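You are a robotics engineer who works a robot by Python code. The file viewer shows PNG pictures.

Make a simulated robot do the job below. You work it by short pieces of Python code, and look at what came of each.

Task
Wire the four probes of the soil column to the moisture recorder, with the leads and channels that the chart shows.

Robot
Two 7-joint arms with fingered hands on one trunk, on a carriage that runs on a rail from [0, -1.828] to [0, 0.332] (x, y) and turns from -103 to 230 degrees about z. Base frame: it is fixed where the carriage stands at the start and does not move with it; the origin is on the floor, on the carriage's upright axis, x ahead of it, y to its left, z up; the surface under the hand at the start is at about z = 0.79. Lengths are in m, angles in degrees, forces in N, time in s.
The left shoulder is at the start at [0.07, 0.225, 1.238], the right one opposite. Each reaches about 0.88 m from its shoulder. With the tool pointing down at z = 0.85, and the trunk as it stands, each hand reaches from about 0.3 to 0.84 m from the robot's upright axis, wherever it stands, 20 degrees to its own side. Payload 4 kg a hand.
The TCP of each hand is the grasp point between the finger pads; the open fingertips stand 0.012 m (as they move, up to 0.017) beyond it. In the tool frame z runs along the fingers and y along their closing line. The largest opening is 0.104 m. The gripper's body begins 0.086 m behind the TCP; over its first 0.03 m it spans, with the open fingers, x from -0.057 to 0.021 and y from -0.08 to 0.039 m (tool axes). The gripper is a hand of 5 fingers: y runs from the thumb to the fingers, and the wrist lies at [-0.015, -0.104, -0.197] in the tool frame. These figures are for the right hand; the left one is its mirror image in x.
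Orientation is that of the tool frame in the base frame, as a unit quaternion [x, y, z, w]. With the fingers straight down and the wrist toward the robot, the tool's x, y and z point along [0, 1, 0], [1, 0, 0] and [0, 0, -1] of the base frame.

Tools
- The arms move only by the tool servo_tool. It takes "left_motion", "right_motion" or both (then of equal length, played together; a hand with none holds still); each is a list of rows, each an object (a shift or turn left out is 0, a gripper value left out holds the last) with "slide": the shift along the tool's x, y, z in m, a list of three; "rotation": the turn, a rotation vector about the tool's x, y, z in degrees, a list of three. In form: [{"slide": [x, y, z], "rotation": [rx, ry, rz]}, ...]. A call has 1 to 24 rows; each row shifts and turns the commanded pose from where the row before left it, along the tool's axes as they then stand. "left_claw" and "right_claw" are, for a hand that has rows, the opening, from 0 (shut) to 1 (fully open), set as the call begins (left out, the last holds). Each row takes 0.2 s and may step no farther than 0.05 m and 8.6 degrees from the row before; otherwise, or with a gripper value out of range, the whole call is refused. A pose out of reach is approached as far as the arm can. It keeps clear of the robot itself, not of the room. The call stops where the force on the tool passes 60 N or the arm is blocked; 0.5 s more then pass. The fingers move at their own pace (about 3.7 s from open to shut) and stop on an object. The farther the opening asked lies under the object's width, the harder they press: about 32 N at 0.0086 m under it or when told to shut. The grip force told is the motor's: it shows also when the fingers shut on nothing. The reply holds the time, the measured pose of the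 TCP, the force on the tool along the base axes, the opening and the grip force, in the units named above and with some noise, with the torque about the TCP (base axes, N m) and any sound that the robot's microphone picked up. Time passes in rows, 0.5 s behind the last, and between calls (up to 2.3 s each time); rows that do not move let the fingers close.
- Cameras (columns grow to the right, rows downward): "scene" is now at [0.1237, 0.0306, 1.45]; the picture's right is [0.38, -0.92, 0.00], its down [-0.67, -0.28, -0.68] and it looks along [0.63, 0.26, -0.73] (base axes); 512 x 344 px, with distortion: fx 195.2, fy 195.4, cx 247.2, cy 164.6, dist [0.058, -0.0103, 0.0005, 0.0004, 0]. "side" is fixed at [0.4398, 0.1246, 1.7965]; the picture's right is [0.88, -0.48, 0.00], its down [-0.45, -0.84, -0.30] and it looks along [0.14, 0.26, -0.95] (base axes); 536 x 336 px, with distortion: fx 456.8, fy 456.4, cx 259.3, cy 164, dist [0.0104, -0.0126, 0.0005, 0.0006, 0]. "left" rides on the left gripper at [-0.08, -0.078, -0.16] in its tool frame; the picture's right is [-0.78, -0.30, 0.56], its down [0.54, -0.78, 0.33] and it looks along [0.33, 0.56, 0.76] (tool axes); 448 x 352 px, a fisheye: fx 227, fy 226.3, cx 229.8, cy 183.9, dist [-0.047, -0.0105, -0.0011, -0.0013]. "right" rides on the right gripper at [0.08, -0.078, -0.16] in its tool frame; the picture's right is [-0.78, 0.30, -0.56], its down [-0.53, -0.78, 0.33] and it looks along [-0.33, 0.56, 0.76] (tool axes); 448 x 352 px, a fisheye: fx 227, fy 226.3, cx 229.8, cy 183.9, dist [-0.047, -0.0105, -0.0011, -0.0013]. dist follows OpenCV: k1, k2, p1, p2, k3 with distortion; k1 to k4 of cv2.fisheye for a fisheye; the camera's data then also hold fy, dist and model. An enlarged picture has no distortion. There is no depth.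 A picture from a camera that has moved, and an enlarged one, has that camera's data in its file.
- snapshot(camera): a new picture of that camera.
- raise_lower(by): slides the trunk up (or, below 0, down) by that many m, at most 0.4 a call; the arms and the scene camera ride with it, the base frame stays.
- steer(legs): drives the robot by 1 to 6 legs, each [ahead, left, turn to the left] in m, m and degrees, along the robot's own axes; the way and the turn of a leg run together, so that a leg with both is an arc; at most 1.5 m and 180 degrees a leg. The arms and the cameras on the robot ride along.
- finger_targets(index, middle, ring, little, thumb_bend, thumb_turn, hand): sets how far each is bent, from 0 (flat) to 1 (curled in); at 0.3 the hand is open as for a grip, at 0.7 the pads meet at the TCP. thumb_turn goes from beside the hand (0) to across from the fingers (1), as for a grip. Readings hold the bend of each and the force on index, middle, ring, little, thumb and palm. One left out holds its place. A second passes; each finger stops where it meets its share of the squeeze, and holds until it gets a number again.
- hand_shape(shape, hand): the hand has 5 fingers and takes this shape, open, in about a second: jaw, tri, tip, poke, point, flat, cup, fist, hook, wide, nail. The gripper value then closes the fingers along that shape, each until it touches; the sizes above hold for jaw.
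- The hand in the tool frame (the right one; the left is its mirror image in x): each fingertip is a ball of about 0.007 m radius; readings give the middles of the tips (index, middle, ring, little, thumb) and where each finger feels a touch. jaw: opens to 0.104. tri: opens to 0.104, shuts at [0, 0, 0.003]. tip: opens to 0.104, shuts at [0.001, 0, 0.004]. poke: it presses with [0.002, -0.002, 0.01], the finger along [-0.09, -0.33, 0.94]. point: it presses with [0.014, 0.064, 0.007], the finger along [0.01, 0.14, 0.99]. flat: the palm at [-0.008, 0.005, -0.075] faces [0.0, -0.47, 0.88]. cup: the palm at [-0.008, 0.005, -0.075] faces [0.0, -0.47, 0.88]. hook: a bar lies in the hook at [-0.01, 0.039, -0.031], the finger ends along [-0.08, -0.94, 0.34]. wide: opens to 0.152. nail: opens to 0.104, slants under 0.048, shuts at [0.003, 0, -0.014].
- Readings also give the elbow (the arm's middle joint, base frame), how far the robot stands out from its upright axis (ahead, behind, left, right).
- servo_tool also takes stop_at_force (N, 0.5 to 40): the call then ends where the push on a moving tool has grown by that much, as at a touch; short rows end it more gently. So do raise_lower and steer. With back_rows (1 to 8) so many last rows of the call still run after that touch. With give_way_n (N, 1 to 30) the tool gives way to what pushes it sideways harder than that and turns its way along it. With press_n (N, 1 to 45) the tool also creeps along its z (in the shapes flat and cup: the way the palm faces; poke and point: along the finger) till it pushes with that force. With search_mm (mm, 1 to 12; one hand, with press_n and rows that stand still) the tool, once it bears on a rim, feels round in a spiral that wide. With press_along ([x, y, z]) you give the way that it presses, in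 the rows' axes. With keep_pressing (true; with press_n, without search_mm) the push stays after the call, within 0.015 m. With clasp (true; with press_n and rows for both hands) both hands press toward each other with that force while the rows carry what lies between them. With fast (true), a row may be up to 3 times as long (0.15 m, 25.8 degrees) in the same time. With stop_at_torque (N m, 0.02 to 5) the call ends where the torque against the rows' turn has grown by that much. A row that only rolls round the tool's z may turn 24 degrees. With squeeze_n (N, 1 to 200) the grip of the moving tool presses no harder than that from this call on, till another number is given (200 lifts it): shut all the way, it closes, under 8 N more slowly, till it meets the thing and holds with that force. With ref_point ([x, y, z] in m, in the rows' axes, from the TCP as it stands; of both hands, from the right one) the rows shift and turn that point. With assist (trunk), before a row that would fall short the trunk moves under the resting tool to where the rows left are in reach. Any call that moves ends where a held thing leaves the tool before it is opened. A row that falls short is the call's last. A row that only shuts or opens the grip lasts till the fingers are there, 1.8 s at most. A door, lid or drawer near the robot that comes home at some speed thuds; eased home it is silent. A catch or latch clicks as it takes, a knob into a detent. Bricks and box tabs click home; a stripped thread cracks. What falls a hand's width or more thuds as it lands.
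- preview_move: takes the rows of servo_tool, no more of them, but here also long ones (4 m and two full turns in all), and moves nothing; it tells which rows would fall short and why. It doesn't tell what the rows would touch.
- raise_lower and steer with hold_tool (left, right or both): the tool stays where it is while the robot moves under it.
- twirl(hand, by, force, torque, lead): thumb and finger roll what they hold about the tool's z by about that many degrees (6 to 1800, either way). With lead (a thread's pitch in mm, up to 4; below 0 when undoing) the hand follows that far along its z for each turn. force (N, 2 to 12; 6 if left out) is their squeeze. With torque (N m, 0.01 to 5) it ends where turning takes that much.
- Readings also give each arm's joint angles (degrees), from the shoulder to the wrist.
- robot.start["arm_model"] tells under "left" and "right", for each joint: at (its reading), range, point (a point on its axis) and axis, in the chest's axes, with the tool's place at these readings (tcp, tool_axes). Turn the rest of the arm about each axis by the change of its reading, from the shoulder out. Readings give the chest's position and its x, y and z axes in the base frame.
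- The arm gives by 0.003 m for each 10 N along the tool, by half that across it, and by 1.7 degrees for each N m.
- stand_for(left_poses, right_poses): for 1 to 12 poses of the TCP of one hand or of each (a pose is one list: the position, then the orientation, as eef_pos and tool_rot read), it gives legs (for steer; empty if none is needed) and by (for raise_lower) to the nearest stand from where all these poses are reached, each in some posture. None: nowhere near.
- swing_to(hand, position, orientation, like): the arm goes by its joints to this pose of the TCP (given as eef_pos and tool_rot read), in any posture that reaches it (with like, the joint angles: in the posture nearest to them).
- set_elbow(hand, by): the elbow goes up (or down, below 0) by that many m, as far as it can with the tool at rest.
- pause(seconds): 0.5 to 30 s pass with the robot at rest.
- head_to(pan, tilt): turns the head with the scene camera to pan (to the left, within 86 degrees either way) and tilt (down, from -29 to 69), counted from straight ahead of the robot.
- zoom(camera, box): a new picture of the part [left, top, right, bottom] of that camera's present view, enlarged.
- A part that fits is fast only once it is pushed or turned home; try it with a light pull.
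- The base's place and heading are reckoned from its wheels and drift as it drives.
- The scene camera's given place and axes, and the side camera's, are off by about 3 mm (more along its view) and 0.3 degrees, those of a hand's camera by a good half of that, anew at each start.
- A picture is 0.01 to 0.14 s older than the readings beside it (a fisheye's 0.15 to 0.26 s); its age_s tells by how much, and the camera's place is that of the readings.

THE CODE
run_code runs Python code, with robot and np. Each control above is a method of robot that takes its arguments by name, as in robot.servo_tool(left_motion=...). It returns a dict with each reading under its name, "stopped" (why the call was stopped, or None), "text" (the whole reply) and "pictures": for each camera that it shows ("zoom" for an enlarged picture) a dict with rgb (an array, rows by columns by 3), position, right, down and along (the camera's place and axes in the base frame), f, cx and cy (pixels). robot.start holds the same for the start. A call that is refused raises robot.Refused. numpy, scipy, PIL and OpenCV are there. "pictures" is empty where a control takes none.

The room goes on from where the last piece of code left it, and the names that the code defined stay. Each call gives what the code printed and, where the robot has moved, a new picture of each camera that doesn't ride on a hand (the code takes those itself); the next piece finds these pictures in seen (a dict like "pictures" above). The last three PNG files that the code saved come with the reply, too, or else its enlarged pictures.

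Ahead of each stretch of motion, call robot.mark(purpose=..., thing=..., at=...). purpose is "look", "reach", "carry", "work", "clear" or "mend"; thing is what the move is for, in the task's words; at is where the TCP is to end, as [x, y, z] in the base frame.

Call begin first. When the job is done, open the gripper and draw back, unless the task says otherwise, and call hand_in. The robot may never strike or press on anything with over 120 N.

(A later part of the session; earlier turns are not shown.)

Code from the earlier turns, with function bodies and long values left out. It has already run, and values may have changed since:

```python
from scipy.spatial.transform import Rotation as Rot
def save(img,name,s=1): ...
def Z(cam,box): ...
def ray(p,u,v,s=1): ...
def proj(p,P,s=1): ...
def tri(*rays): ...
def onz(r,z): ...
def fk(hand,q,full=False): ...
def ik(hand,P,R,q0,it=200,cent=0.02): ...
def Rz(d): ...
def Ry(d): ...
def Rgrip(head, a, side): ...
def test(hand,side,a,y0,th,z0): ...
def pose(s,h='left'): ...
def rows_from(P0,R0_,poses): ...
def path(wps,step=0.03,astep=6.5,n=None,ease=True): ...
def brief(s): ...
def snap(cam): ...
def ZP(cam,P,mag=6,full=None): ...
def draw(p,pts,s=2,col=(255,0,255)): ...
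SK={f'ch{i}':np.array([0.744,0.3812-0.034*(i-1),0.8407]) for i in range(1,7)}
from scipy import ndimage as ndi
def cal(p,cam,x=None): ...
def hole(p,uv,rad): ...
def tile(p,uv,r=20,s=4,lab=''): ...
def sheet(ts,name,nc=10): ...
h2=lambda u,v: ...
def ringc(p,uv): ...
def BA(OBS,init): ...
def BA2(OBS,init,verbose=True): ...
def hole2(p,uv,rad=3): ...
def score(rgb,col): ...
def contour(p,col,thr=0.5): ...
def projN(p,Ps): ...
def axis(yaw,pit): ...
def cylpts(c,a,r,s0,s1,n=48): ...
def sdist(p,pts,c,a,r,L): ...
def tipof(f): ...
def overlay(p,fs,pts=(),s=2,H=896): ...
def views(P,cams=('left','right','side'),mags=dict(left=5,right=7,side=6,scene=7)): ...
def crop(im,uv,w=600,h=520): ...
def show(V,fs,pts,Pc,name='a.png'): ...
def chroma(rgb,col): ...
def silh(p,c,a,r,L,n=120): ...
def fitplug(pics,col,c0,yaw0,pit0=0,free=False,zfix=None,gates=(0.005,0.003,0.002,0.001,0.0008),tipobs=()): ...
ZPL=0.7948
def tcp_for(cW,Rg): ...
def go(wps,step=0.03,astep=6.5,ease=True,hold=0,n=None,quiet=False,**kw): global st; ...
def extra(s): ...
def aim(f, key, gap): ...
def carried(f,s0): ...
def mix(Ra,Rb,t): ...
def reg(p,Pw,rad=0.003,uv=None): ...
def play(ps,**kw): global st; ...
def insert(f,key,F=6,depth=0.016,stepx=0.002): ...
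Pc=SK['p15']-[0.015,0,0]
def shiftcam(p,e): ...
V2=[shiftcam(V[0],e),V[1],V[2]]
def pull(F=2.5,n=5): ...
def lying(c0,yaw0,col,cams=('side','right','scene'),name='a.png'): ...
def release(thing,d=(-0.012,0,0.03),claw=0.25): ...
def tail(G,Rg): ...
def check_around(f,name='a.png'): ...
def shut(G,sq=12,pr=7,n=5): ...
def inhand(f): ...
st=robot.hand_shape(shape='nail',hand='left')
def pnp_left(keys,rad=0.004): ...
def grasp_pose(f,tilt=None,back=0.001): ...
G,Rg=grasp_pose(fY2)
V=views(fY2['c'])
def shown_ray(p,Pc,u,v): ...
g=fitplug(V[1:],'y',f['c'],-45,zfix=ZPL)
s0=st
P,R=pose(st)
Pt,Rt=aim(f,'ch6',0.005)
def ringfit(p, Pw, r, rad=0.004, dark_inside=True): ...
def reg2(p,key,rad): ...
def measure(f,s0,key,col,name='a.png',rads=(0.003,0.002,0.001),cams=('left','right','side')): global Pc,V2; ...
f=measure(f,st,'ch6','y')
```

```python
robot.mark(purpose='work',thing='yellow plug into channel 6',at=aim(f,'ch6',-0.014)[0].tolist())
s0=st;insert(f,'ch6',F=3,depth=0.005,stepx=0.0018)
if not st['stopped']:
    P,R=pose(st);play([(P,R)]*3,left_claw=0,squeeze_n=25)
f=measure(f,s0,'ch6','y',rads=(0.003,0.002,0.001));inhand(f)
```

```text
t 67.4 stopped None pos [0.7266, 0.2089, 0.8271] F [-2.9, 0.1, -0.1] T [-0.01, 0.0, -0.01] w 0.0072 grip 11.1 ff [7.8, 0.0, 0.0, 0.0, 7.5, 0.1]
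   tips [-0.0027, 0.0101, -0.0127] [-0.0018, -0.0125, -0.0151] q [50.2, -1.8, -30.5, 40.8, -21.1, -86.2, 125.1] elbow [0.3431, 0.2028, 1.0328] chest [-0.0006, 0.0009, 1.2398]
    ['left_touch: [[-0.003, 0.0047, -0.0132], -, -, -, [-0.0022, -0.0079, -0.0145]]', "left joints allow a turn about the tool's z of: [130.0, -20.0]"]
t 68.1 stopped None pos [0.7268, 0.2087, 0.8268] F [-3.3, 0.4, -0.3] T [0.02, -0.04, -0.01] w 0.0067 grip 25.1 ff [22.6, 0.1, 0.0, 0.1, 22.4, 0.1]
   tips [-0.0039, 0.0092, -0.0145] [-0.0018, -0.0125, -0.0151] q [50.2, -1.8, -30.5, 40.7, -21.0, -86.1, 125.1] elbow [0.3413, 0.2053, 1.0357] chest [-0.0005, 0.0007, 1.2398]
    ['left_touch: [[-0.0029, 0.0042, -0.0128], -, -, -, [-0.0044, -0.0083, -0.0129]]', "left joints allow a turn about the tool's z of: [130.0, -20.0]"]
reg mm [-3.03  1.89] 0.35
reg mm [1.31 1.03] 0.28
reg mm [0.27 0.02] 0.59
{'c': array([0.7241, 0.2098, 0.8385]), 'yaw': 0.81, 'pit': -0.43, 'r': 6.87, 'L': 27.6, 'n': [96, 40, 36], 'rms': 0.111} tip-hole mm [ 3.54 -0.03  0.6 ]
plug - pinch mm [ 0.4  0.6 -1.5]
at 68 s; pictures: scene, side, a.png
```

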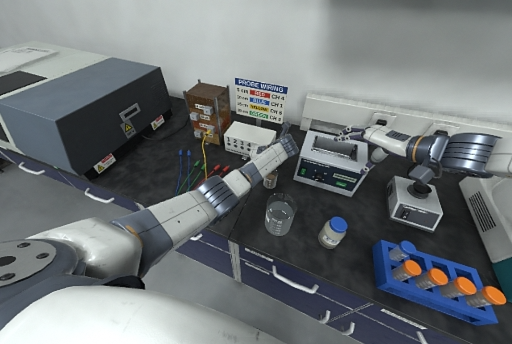

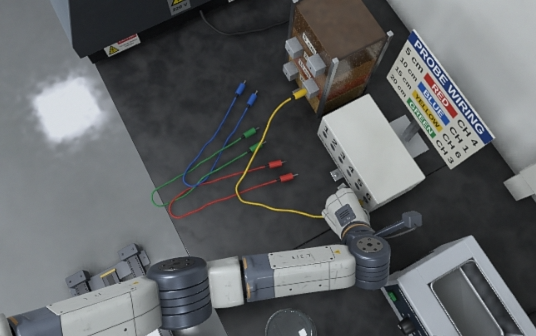

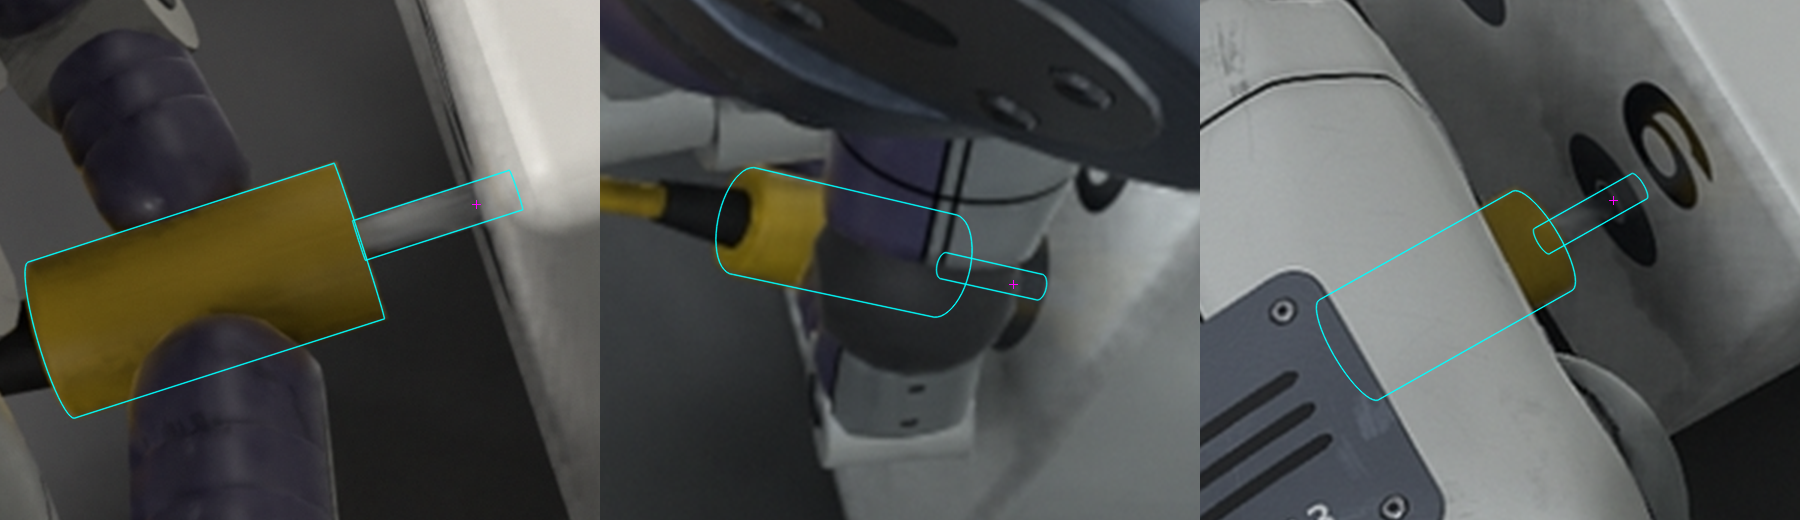

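```python
P,R=pose(st);pv=robot.preview_move(left_motion=rows_from(P,R,[(P+[0.02,0,0],R)]))['text'];print(pv)
def press(F=17,n=6,d=(0,-0.0005,0)):
    P,R=pose(st);play([(P+np.array(d),R)]*n,press_n=F,press_along=(R.T@[1.,0,0]).tolist());print('   moved mm',((pose(st)[0]-P)*1e3).round(1))
if pv.startswith('every'):
    s0=st;press();f=measure(f,s0,'ch6','y',rads=(0,0,0));inhand(f)
```

```text
every row is in reach
left fingertips at the last pose, as now bent (base frame): [[0.745, 0.218, 0.841], [0.717, 0.205, 0.877], [0.699, 0.201, 0.877], [0.686, 0.199, 0.877], [0.744, 0.195, 0.841]]
t 69.5 stopped None pos [0.7343, 0.209, 0.826] F [-10.8, 0.9, 0.6] T [0.01, -0.13, -0.04] w 0.0066 grip 25.2 ff [25.1, 0.1, 0.0, 0.0, 23.6, 0.1]
   tips [-0.0039, 0.0092, -0.0145] [-0.0004, -0.013, -0.0159] q [52.9, -3.1, -30.3, 34.7, -21.0, -83.5, 126.0] elbow [0.3538, 0.1972, 1.0494] chest [-0.0015, -0.0002, 1.2398]
    ['left_touch: [[-0.0026, 0.0049, -0.0128], -, -, -, [-0.0015, -0.0077, -0.0133]]', "left joints allow a turn about the tool's z of: [130.0, -10.0]"]
   moved mm [ 7.5  0.3 -0.8]
{'c': array([0.7296, 0.2083, 0.8386]), 'yaw': 0.63, 'pit': -2.06, 'r': 6.87, 'L': 27.6, 'n': [89, 39, 9], 'rms': 0.145} tip-hole mm [ 9.01 -1.69 -0.07]
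plug - pinch mm [-0.9 -0.9 -0.7]
at 70 s; pictures: scene, side, a.png
```

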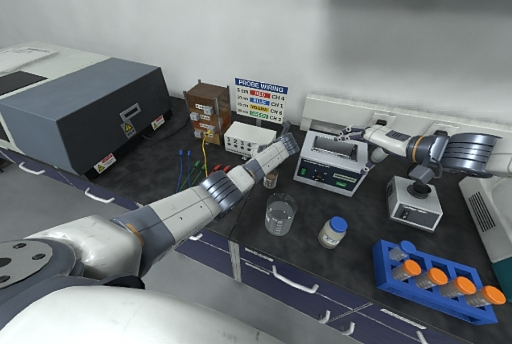

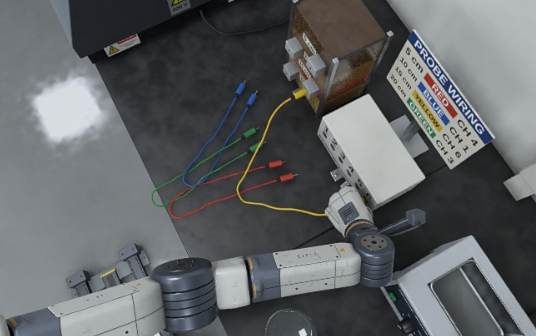

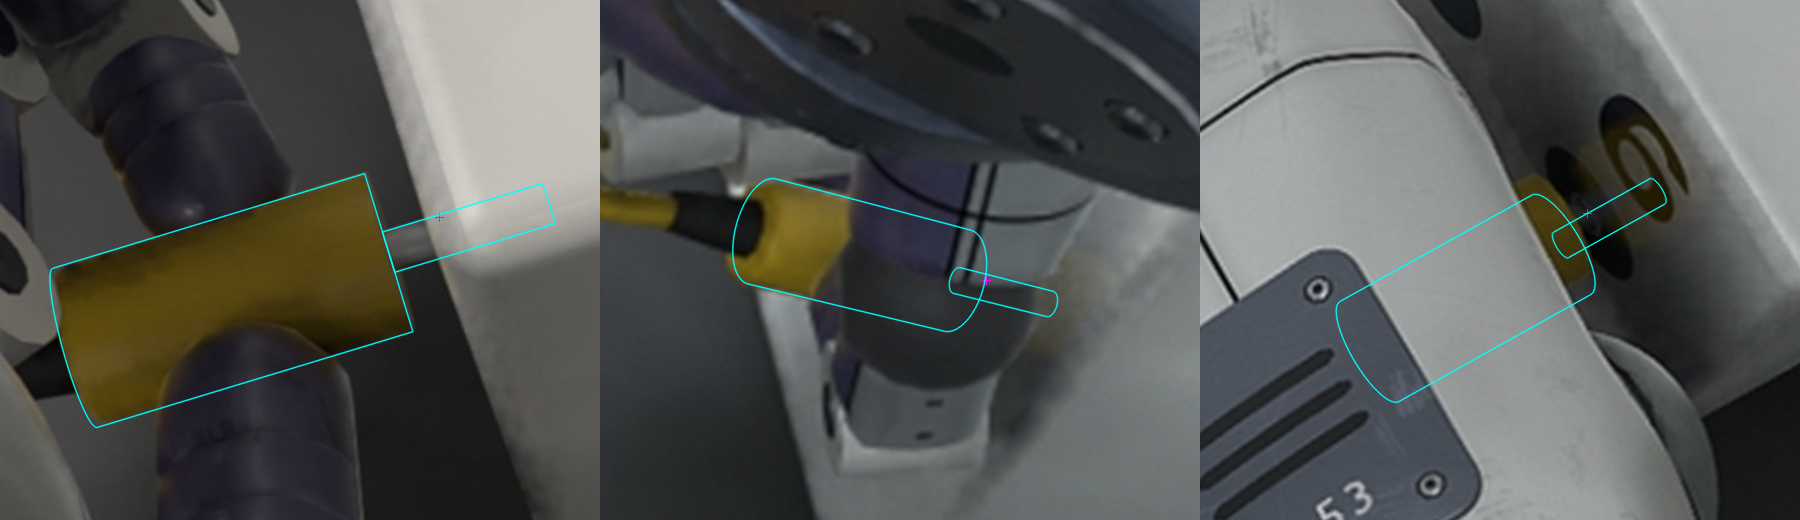

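```python
def press(F=23,n=8,d=(0,0,0),**kw):
    P,R=pose(st);play([(P+np.array(d),R)]*n,press_n=F,press_along=(R.T@[1.,0,0]).tolist(),**kw);print('   moved mm',((pose(st)[0]-P)*1e3).round(1))
s0=st;press(23,7,squeeze_n=32);f=measure(f,s0,'ch6','y',rads=(0,0,0));inhand(f)
```

```text
t 71.1 stopped None pos [0.7394, 0.2085, 0.8257] F [-22.6, -1.0, 1.2] T [0.0, -0.26, 0.03] w 0.0057 grip 32.0 ff [32.5, 0.0, 0.0, 0.0, 31.9, 0.0]
   tips [-0.0034, 0.01, -0.0137] [-0.0002, -0.0122, -0.0165] q [55.5, -4.5, -30.1, 29.0, -21.0, -81.0, 127.0] elbow [0.3567, 0.1873, 1.0615] chest [-0.004, -0.0003, 1.2389]
    ['left_touch: [[-0.003, 0.0058, -0.013], -, -, -, [-0.001, -0.0068, -0.0129]]', "left joints allow a turn about the tool's z of: [130.0, 0.0]", 'heard: snap']
   moved mm [ 5.1 -0.5 -0.3]
{'c': array([0.7321, 0.2053, 0.8436]), 'yaw': -13.66, 'pit': 24.12, 'r': 6.87, 'L': 27.6, 'n': [46, 30, 0], 'rms': 0.171} tip-hole mm [  8.36 -10.91  17.31]
plug - pinch mm [-3.2 -4.1  4.8]
at 71 s; pictures: scene, side, a.png
```

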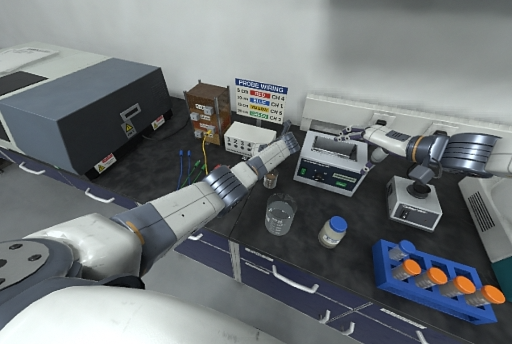

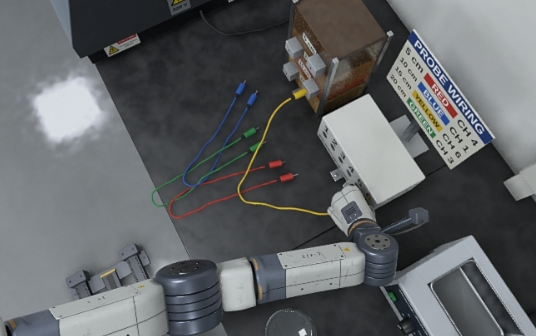

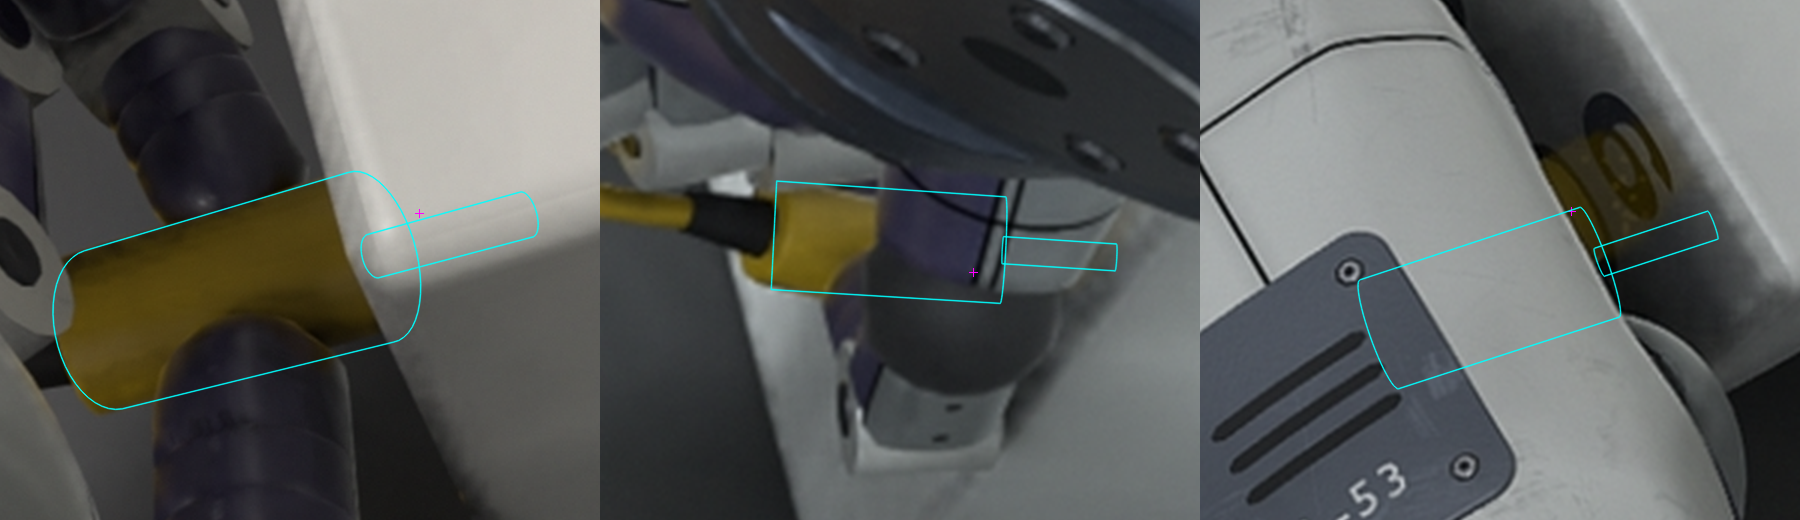

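```python
pull(2.5,6)
fR1=lying([0.6235,0.382],-14,'r',name='a.png');fR2=lying([0.631,0.3415],-10,'r',name='a.png')
fG1=lying([0.608,0.478],6,'g',name='a.png');fG2=lying([0.605,0.440],3,'g',name='a.png')
fB1=lying([0.641,0.589],35,'b',name='b.png');fB2=lying([0.653,0.551],33,'b',name='b.png')
save(Z('side',[190,65,350,225])['rgb'],'c.png',3)
```

```text
t 72.6 stopped None pos [0.7348, 0.2082, 0.8264] F [3.5, 0.1, -1.7] T [0.02, 0.1, -0.01] w 0.0045 grip 32.6 ff [30.3, 0.0, 0.0, 0.0, 29.4, 0.0]
   tips [-0.0034, 0.0093, -0.0124] [-0.0018, -0.0121, -0.0152] q [52.5, -3.0, -30.1, 35.9, -21.2, -83.9, 125.5] elbow [0.347, 0.1961, 1.0505] chest [0.0014, 0.0001, 1.2392]
    ['left_touch: [[-0.0038, 0.0049, -0.0123], -, -, -, [-0.0035, -0.0081, -0.0134]]', "left joints allow a turn about the tool's z of: [130.0, -10.0]"]
   moved mm [-4.6 -0.3  0.7]
{'c': array([0.6243, 0.3831, 0.7948]), 'yaw': -14.28, 'pit': -0.0, 'r': 6.87, 'L': 27.6, 'n': [120, 81, 110], 'rms': 0.13}
{'c': array([0.6313, 0.3426, 0.7948]), 'yaw': -12.18, 'pit': -0.0, 'r': 6.87, 'L': 27.6, 'n': [120, 82, 109], 'rms': 0.122}
{'c': array([0.6082, 0.4785, 0.7948]), 'yaw': 4.63, 'pit': 0.0, 'r': 6.87, 'L': 27.6, 'n': [111, 0, 108], 'rms': 0.182}
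{'c': array([0.6047, 0.4402, 0.7948]), 'yaw': 2.7, 'pit': -0.0, 'r': 6.87, 'L': 27.6, 'n': [91, 0, 81], 'rms': 0.166}
{'c': array([0.6411, 0.5894, 0.7948]), 'yaw': 35.23, 'pit': 0.0, 'r': 6.87, 'L': 27.6, 'n': [110, 0, 108], 'rms': 0.131}
{'c': array([0.6526, 0.5516, 0.7948]), 'yaw': 34.1, 'pit': 0.0, 'r': 6.87, 'L': 27.6, 'n': [110, 0, 108], 'rms': 0.147}
at 73 s; pictures: scene, side, a.png, b.png, c.png
```

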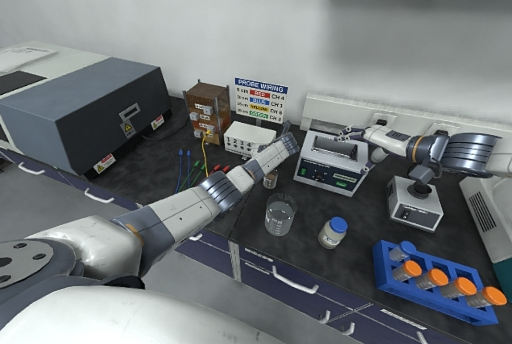

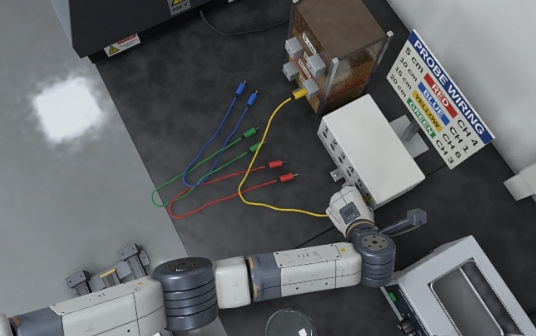

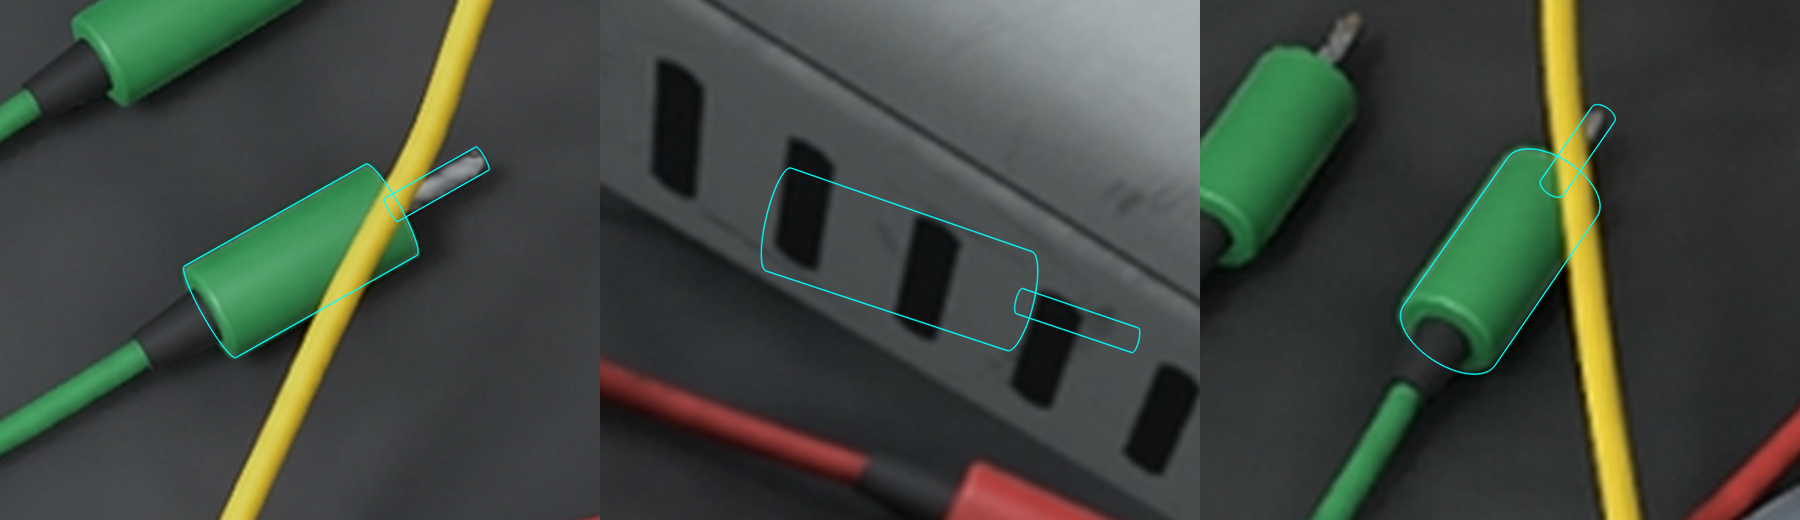

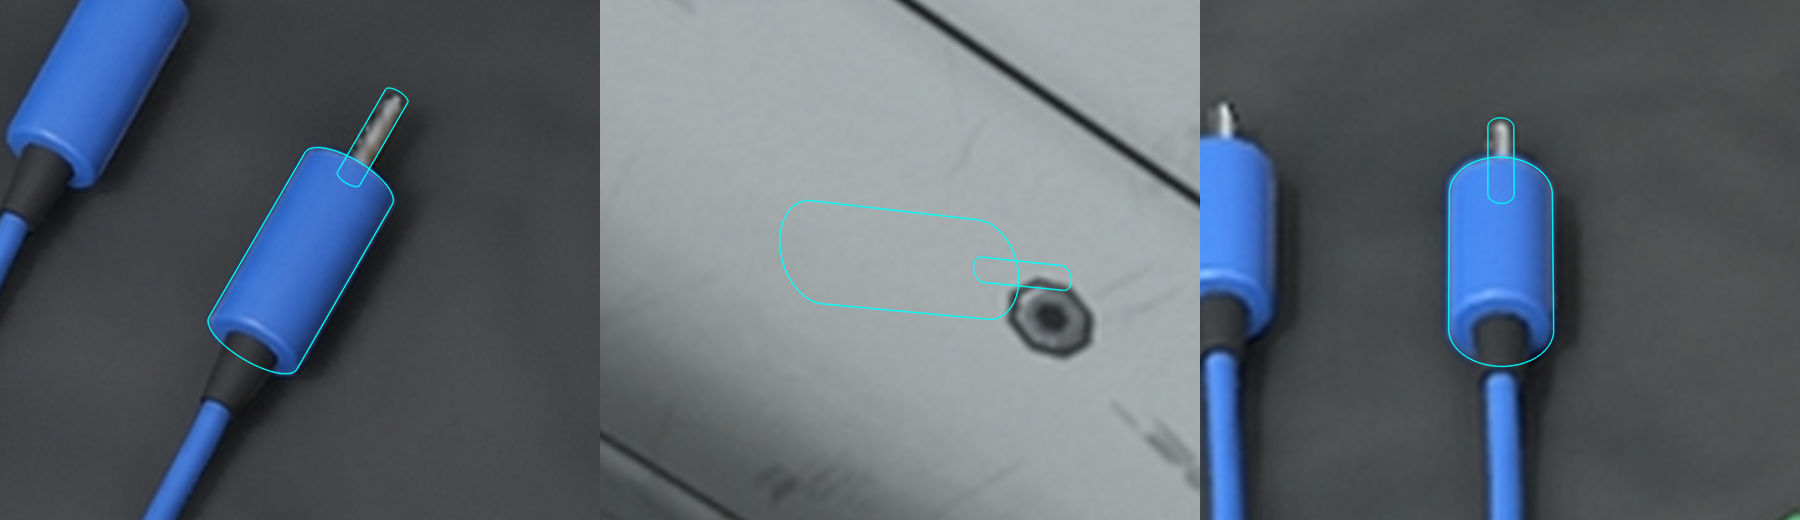

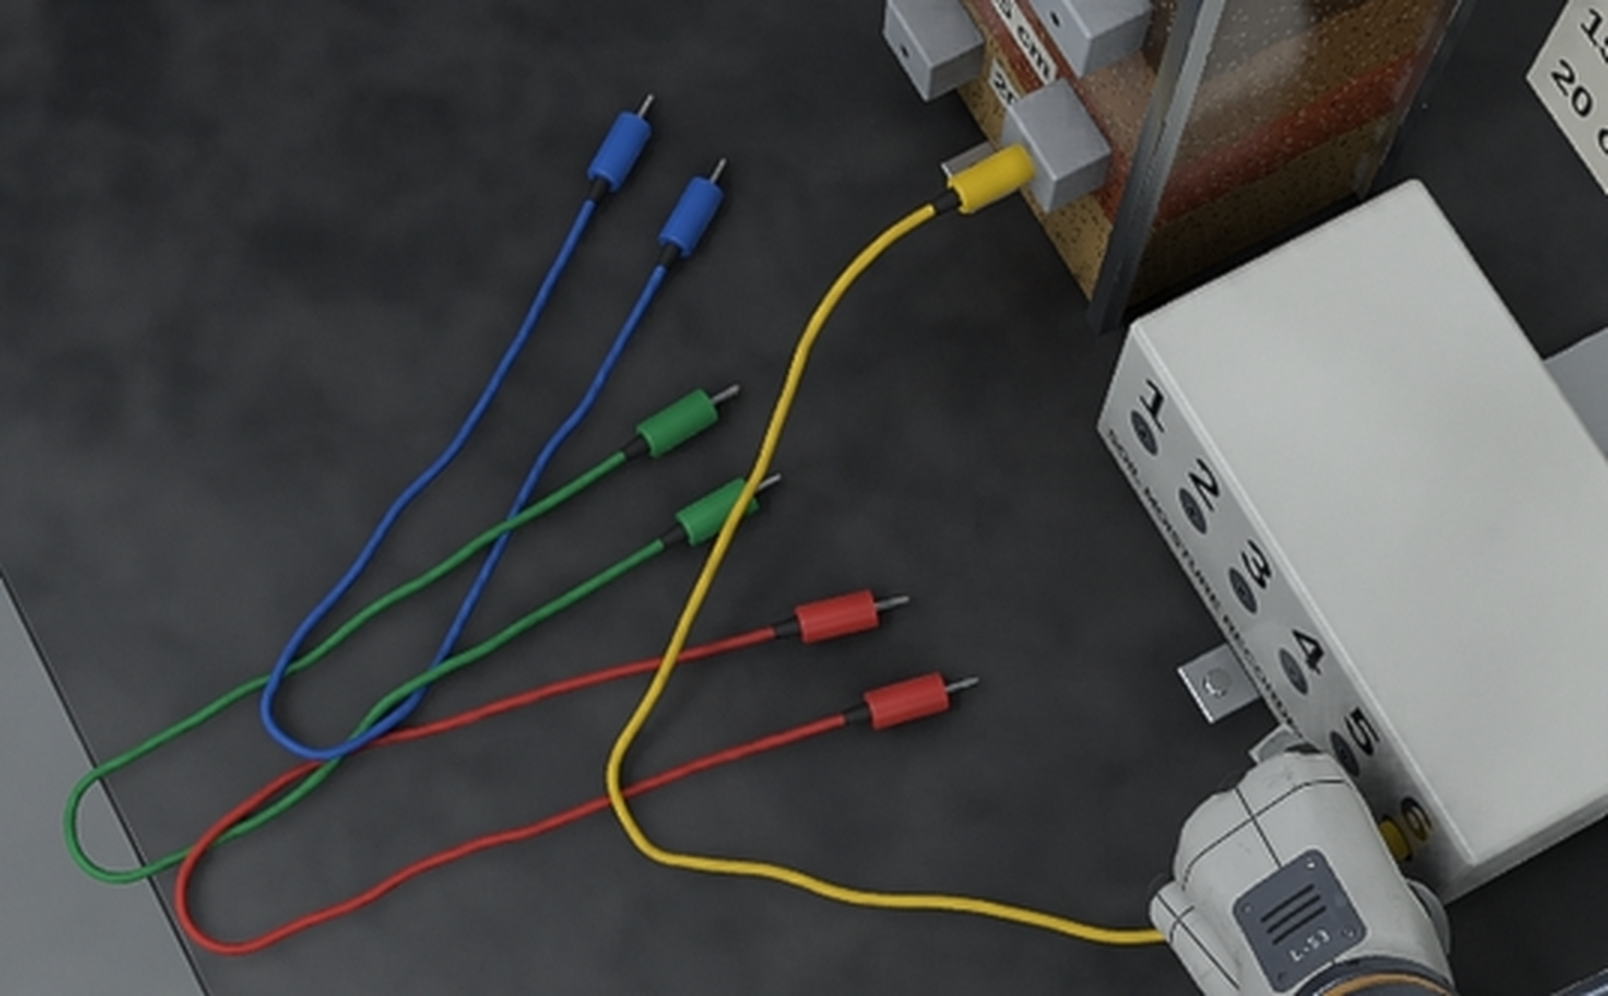

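```python
CL=0.21
def tail(G,Rg,side=0):
    y=Rg[:,1]*side
    return [(G+[0,0,z]+y*u,Rg) for z,u in ((0.015,0.007),(0.009,0.007),(0.007,0.0035),(0.004,0.0003),(0.001,0))]
def reach(f,thing,via,side=0,step=0.028,dz=0.0):
    global G,Rg
    G,Rg=grasp_pose(f);G[2]+=dz;P,R=pose(st)
    robot.mark(purpose='reach',thing=thing,at=G.tolist())
    top=G+[0,0,0.026]+Rg[:,1]*side*0.007
    ps=path([(P,R)]+[(np.array(p),mix(R,Rg,t)) for p,t in via]+[(top,Rg)],step=step)+tail(G,Rg,side)
    play(ps);print('err',((pose(st)[0]-G)*1e3).round(1))
release('yellow plug in channel 6',d=(-0.014,0,0.028),claw=CL)
reach(fR2,'red lead, first plug',[([0.665,0.285,0.85],0.6)],side=-1,step=0.022)
V=check_around(fR2)
```

```text
t 74.9 stopped None pos [0.7201, 0.2084, 0.854] F [0.1, -0.4, 0.1] T [-0.02, -0.02, -0.02] w 0.0218 grip 0.1 ff [0.0, 0.1, 0.0, 0.0, 0.0, 0.0]
   tips [-0.0022, 0.0177, -0.0134] [-0.0016, -0.0191, -0.0149] q [49.6, 0.9, -33.3, 49.1, -17.7, -92.4, 123.5] elbow [0.3388, 0.2185, 1.0303] chest [0.0004, -0.001, 1.2401]
    ["left joints allow a turn about the tool's z of: [130.0, -30.0]"]
t 78.3 stopped None pos [0.6342, 0.3398, 0.7842] F [-0.1, -0.6, 0.0] T [-0.01, 0.0, 0.05] w 0.0217 grip 0.1 ff [0.0, 0.1, 0.0, 0.0, 0.2, 0.0]
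   tips [-0.0017, 0.0175, -0.014] [-0.0016, -0.0191, -0.0149] q [24.8, 26.0, -30.0, 80.1, -8.4, -77.5, 112.5] elbow [0.2194, 0.3646, 0.967] chest [0.0004, -0.001, 1.2401]
    ["left joints allow a turn about the tool's z of: [360.0, -120.0]"]
err [-0.2 -0.8  2.1]
at 78 s; pictures: scene, side, a.png
```

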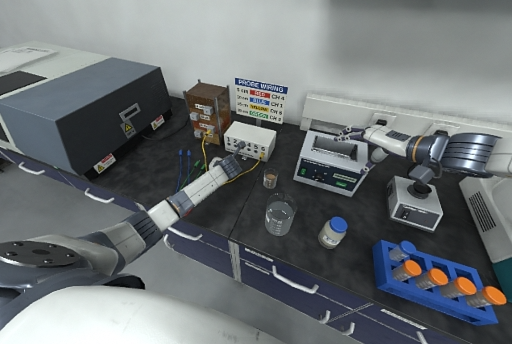

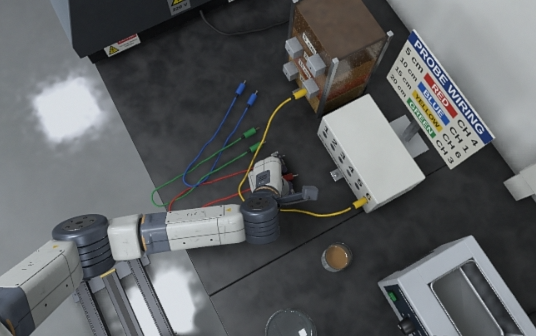

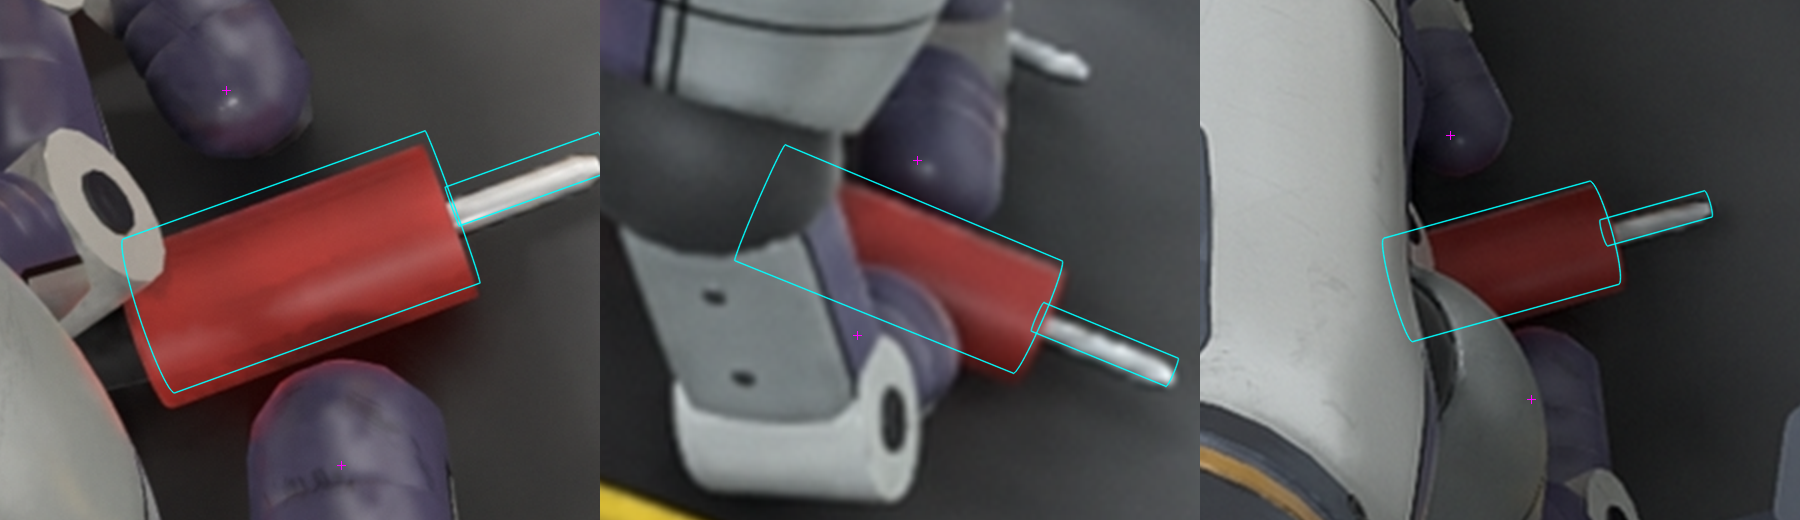

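```python
def shut(f,col,dxy=(0,0),sq=14,pr=3,n=4,zt=0.7818,name='a.png'):
    global V
    P,R=pose(st);Q=np.array([P[0]+dxy[0],P[1]+dxy[1],min(P[2],max(zt,P[2]-0.003))])
    if st['left_ft_force'][2]>2.5:Q[2]=P[2]
    play([(Q,R)]*n,left_claw=0,squeeze_n=sq,press_n=pr,press_along=(R.T@[0,0,-1.]).tolist())
    V=views(f['c']);g=fitplug(V,col,f['c'],f['yaw'],zfix=ZPL);print(g);show(V,[g],[],g['c'],name);inhand(g);return g
f=shut(fR2,'r')
```

```text
t 79.7 stopped None pos [0.635, 0.3404, 0.7842] F [-0.8, -0.9, 3.5] T [0.01, 0.02, 0.02] w 0.009 grip 9.8 ff [7.2, 0.1, 0.0, 0.0, 7.3, 0.1]
   tips [-0.0033, 0.0108, -0.0146] [-0.0034, -0.014, -0.0159] q [24.8, 25.9, -30.0, 79.9, -8.5, -77.2, 112.6] elbow [0.2112, 0.3635, 0.9639] chest [0.0, -0.0013, 1.2401]
    ['left_touch: [[-0.0021, 0.0056, -0.0134], -, -, -, [-0.0026, -0.0083, -0.0144]]', "left joints allow a turn about the tool's z of: [360.0, -120.0]"]
{'c': array([0.6318, 0.3416, 0.7948]), 'yaw': -12.89, 'pit': -0.0, 'r': 6.87, 'L': 27.6, 'n': [51, 61, 64], 'rms': 0.165}
plug - pinch mm [ 0.6 -0.3 -3.1]
at 80 s; pictures: scene, side, a.png
```

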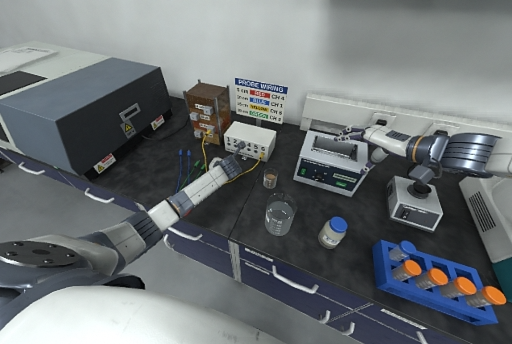

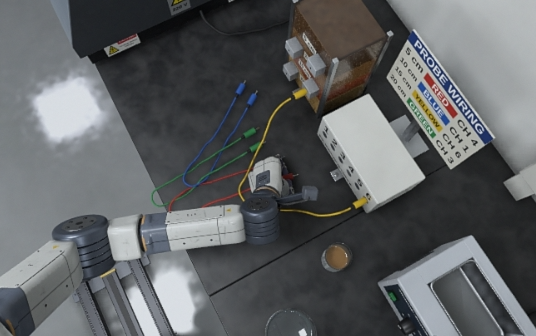

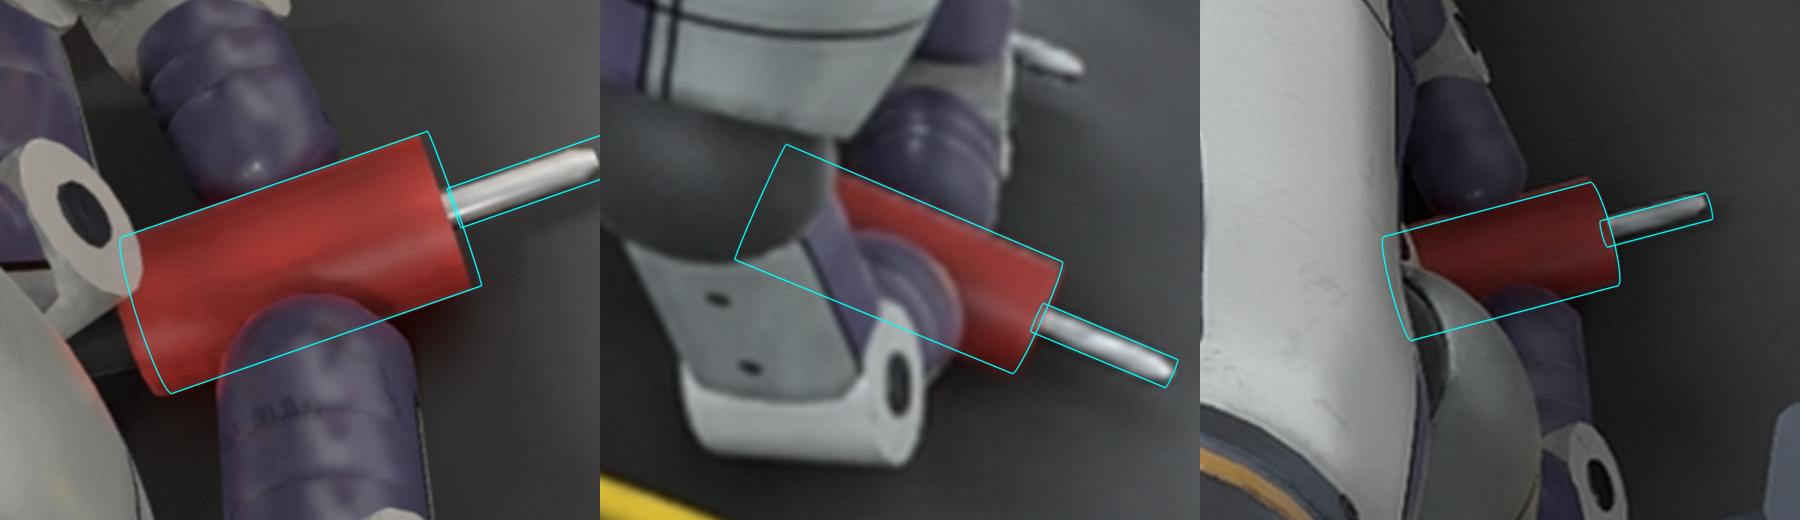

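```python
def Rx(d): return Rot.from_euler('x',d,degrees=True).as_matrix()
def aim(f,key,gap,roll=0):
    P,R=pose(st);D=Rx(-roll)@Ry(f['pit'])@Rz(-f['yaw'])
    return SK[key]-[gap,0,0]-D@(tipof(f)-P),D@R
s0=st;P,R=pose(st);Pt,Rt=aim(f,'ch4',0.005,roll=10);Pt[2]+=0.0015
robot.mark(purpose='carry',thing='red lead to channel 4',at=Pt.tolist())
go([(P+[0,0,0.015],R),(P+[0.025,-0.025,0.036],mix(R,Rt,0.4)),(Pt+[-0.014,0.003,0],mix(R,Rt,0.95)),(Pt,Rt)],step=0.012,astep=5.5,hold=3)
print(extra(st))
if not st['stopped']:
    f=measure(f,s0,'ch4','r');inhand(f)
```

```text
t 83.3 stopped None pos [0.7186, 0.2765, 0.8279] F [-0.7, -0.1, -0.2] T [0.01, -0.03, -0.01] w 0.008 grip 6.0 ff [6.3, 0.1, 0.1, 0.0, 6.0, 0.0]
   tips [-0.0042, 0.0111, -0.0129] [-0.0025, -0.0135, -0.0159] q [42.8, 10.8, -26.2, 58.2, -8.5, -83.1, 117.1] elbow [0.3103, 0.2823, 1.0067] chest [0.0005, -0.0011, 1.2401]
   err mm [ 0.3  0.6 -1.4] deg [ 0.18  0.   -0.5 ]
['left_touch: [[-0.0032, 0.0062, -0.0132], -, -, -, [-0.002, -0.0079, -0.0143]]', "left joints allow a turn about the tool's z of: [180.0, -50.0]"]
reg mm [-1.78  1.86] 0.61
reg mm [0.74 1.5 ] 0.78
reg mm [ 0.37 -0.11] 0.76
{'c': array([0.7153, 0.2805, 0.8394]), 'yaw': -1.09, 'pit': 2.02, 'r': 6.87, 'L': 27.6, 'n': [97, 30, 36], 'rms': 0.068} tip-hole mm [-4.65  1.73  2.16]
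plug - pinch mm [-0.2  0.4 -1.5]
at 84 s; pictures: scene, side, a.png
```

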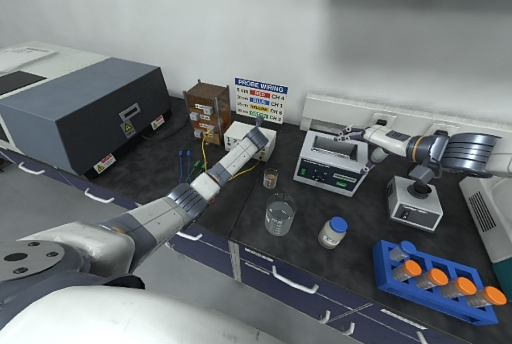

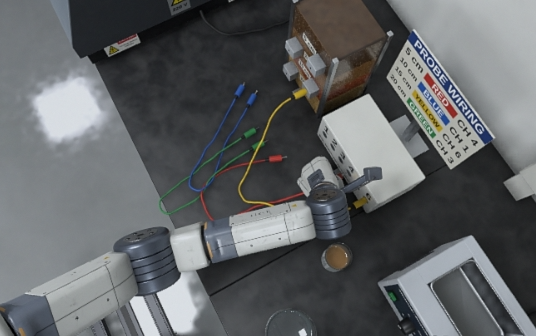

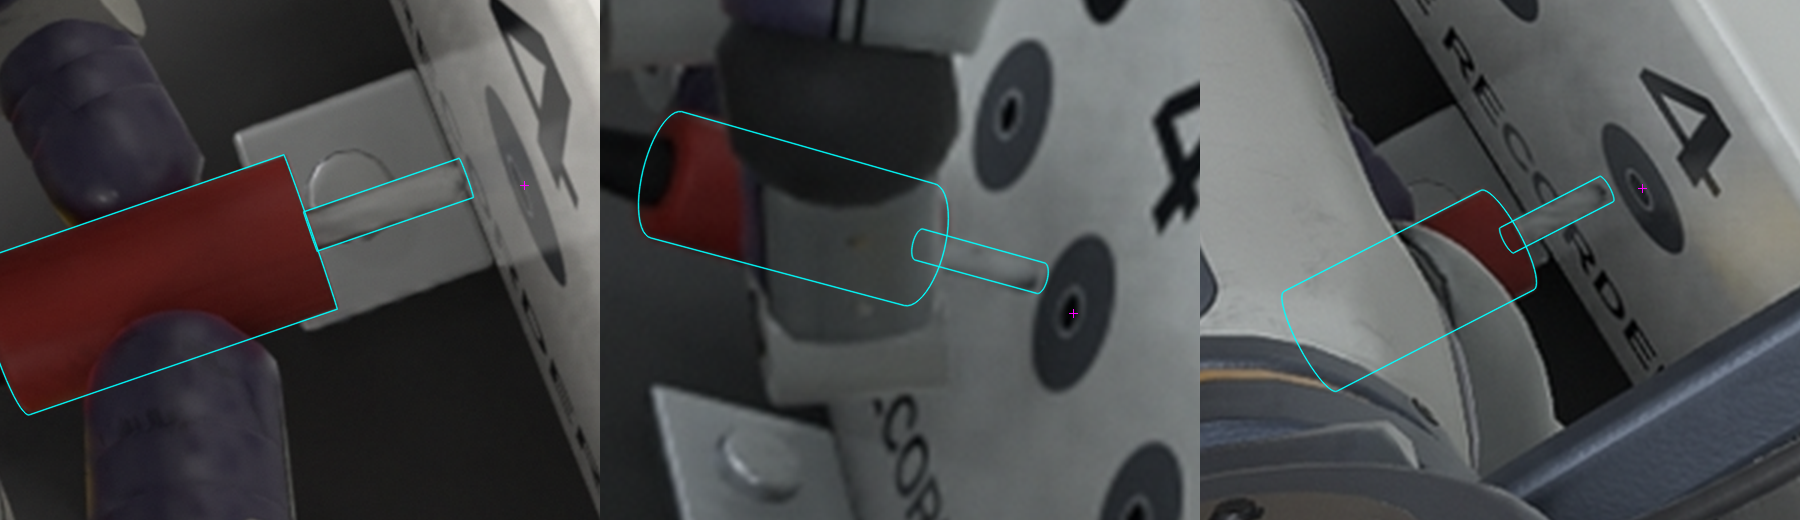

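```python
def plug_in(f,key,thing):
    robot.mark(purpose='work',thing=thing,at=aim(f,key,-0.014)[0].tolist())
    s0=st;gap=(SK[key]-tipof(f))[0];x0=pose(st)[0][0]
    insert(f,key,F=4,depth=0.004,stepx=0.0016)
    dep=pose(st)[0][0]-x0-gap;print('depth mm',dep*1e3)
    if st['stopped'] and dep<0.002:return False
    P,R=pose(st);play([(P+[0.0007*(i+1),0,0],R) for i in range(3)],left_claw=0,squeeze_n=32)
    dep=pose(st)[0][0]-x0-gap;print('depth mm',dep*1e3)
    if st['left_finger_force']<20 or dep<0.003:return False
    press(23,9);print('depth mm',(pose(st)[0][0]-x0-gap)*1e3)
    return 'snap' in st['text']
s0=st;ok=plug_in(f,'ch4','red plug into channel 4');print(ok)
if ok:pull(2.5,6)
Pc=SK['ch4']-[0.015,0,0];V=views(Pc);show(V,[],[SK['ch4']],Pc)
save(Z('side',[190,65,350,225])['rgb'],'c.png',3)
```

```text
t 85.1 stopped None pos [0.7269, 0.2742, 0.8267] F [-2.1, 1.2, 0.4] T [0.01, -0.02, 0.01] w 0.0085 grip 11.2 ff [7.8, 0.0, 0.0, 0.0, 7.2, 0.1]
   tips [-0.0032, 0.0101, -0.0143] [-0.0016, -0.0131, -0.0152] q [46.1, 8.9, -26.1, 52.1, -8.5, -82.8, 117.3] elbow [0.3294, 0.2711, 1.0168] chest [0.0002, -0.0011, 1.2401]
    ['left_touch: [[-0.0029, 0.0042, -0.0144], -, -, -, [-0.0016, -0.0076, -0.014]]', "left joints allow a turn about the tool's z of: [170.0, -30.0]"]
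depth mm 3.6484569997861094
t 86.1 stopped None pos [0.7269, 0.2737, 0.8251] F [-3.5, 1.1, -0.9] T [0.01, -0.02, 0.03] w 0.0069 grip 31.8 ff [26.8, 0.0, 0.0, 0.1, 25.0, 0.0]
   tips [-0.0038, 0.0094, -0.0139] [-0.0026, -0.0134, -0.0161] q [46.3, 8.7, -26.1, 51.4, -8.6, -82.4, 117.4] elbow [0.3257, 0.2684, 1.0197] chest [0.0001, -0.0012, 1.2401]
    ['left_touch: [[-0.0033, 0.005, -0.0126], -, -, -, [-0.0025, -0.0074, -0.0141]]', "left joints allow a turn about the tool's z of: [170.0, -30.0]"]
depth mm 3.6484569997861094
t 88.1 stopped None pos [0.7387, 0.275, 0.8259] F [-14.5, 0.4, 0.6] T [0.0, -0.19, 0.06] w 0.0067 grip 31.8 ff [31.1, 0.1, 0.0, 0.0, 30.2, 0.0]
   tips [-0.0038, 0.0097, -0.0144] [0.0, -0.0124, -0.0159] q [49.4, 7.3, -26.1, 45.1, -8.9, -79.8, 117.6] elbow [0.3369, 0.2603, 1.032] chest [-0.003, 0.0001, 1.2395]
    ['left_touch: [[-0.0024, 0.0058, -0.0115], -, -, -, [-0.0016, -0.008, -0.014]]', "left joints allow a turn about the tool's z of: [110.0, -20.0]", 'heard: snap']
   moved mm [11.8  1.3  0.8]
depth mm 15.448456999786142
True
t 89.7 stopped None pos [0.7356, 0.2733, 0.8257] F [1.9, 1.1, -1.1] T [0.01, 0.07, 0.01] w 0.0057 grip 31.9 ff [28.2, 0.1, 0.1, 0.1, 26.1, 0.0]
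   tips [-0.0038, 0.0097, -0.0144] [-0.0028, -0.0122, -0.0168] q [48.1, 7.8, -25.8, 48.0, -8.9, -81.0, 117.2] elbow [0.3347, 0.2644, 1.0286] chest [-0.0002, 0.0009, 1.2394]
    ['left_touch: [[-0.0051, 0.0061, -0.0122], -, -, -, [-0.0039, -0.0077, -0.0134]]', "left joints allow a turn about the tool's z of: [110.0, -30.0]"]
   moved mm [-3.1 -1.7 -0.2]
at 90 s; pictures: scene, side, a.png, c.png
```

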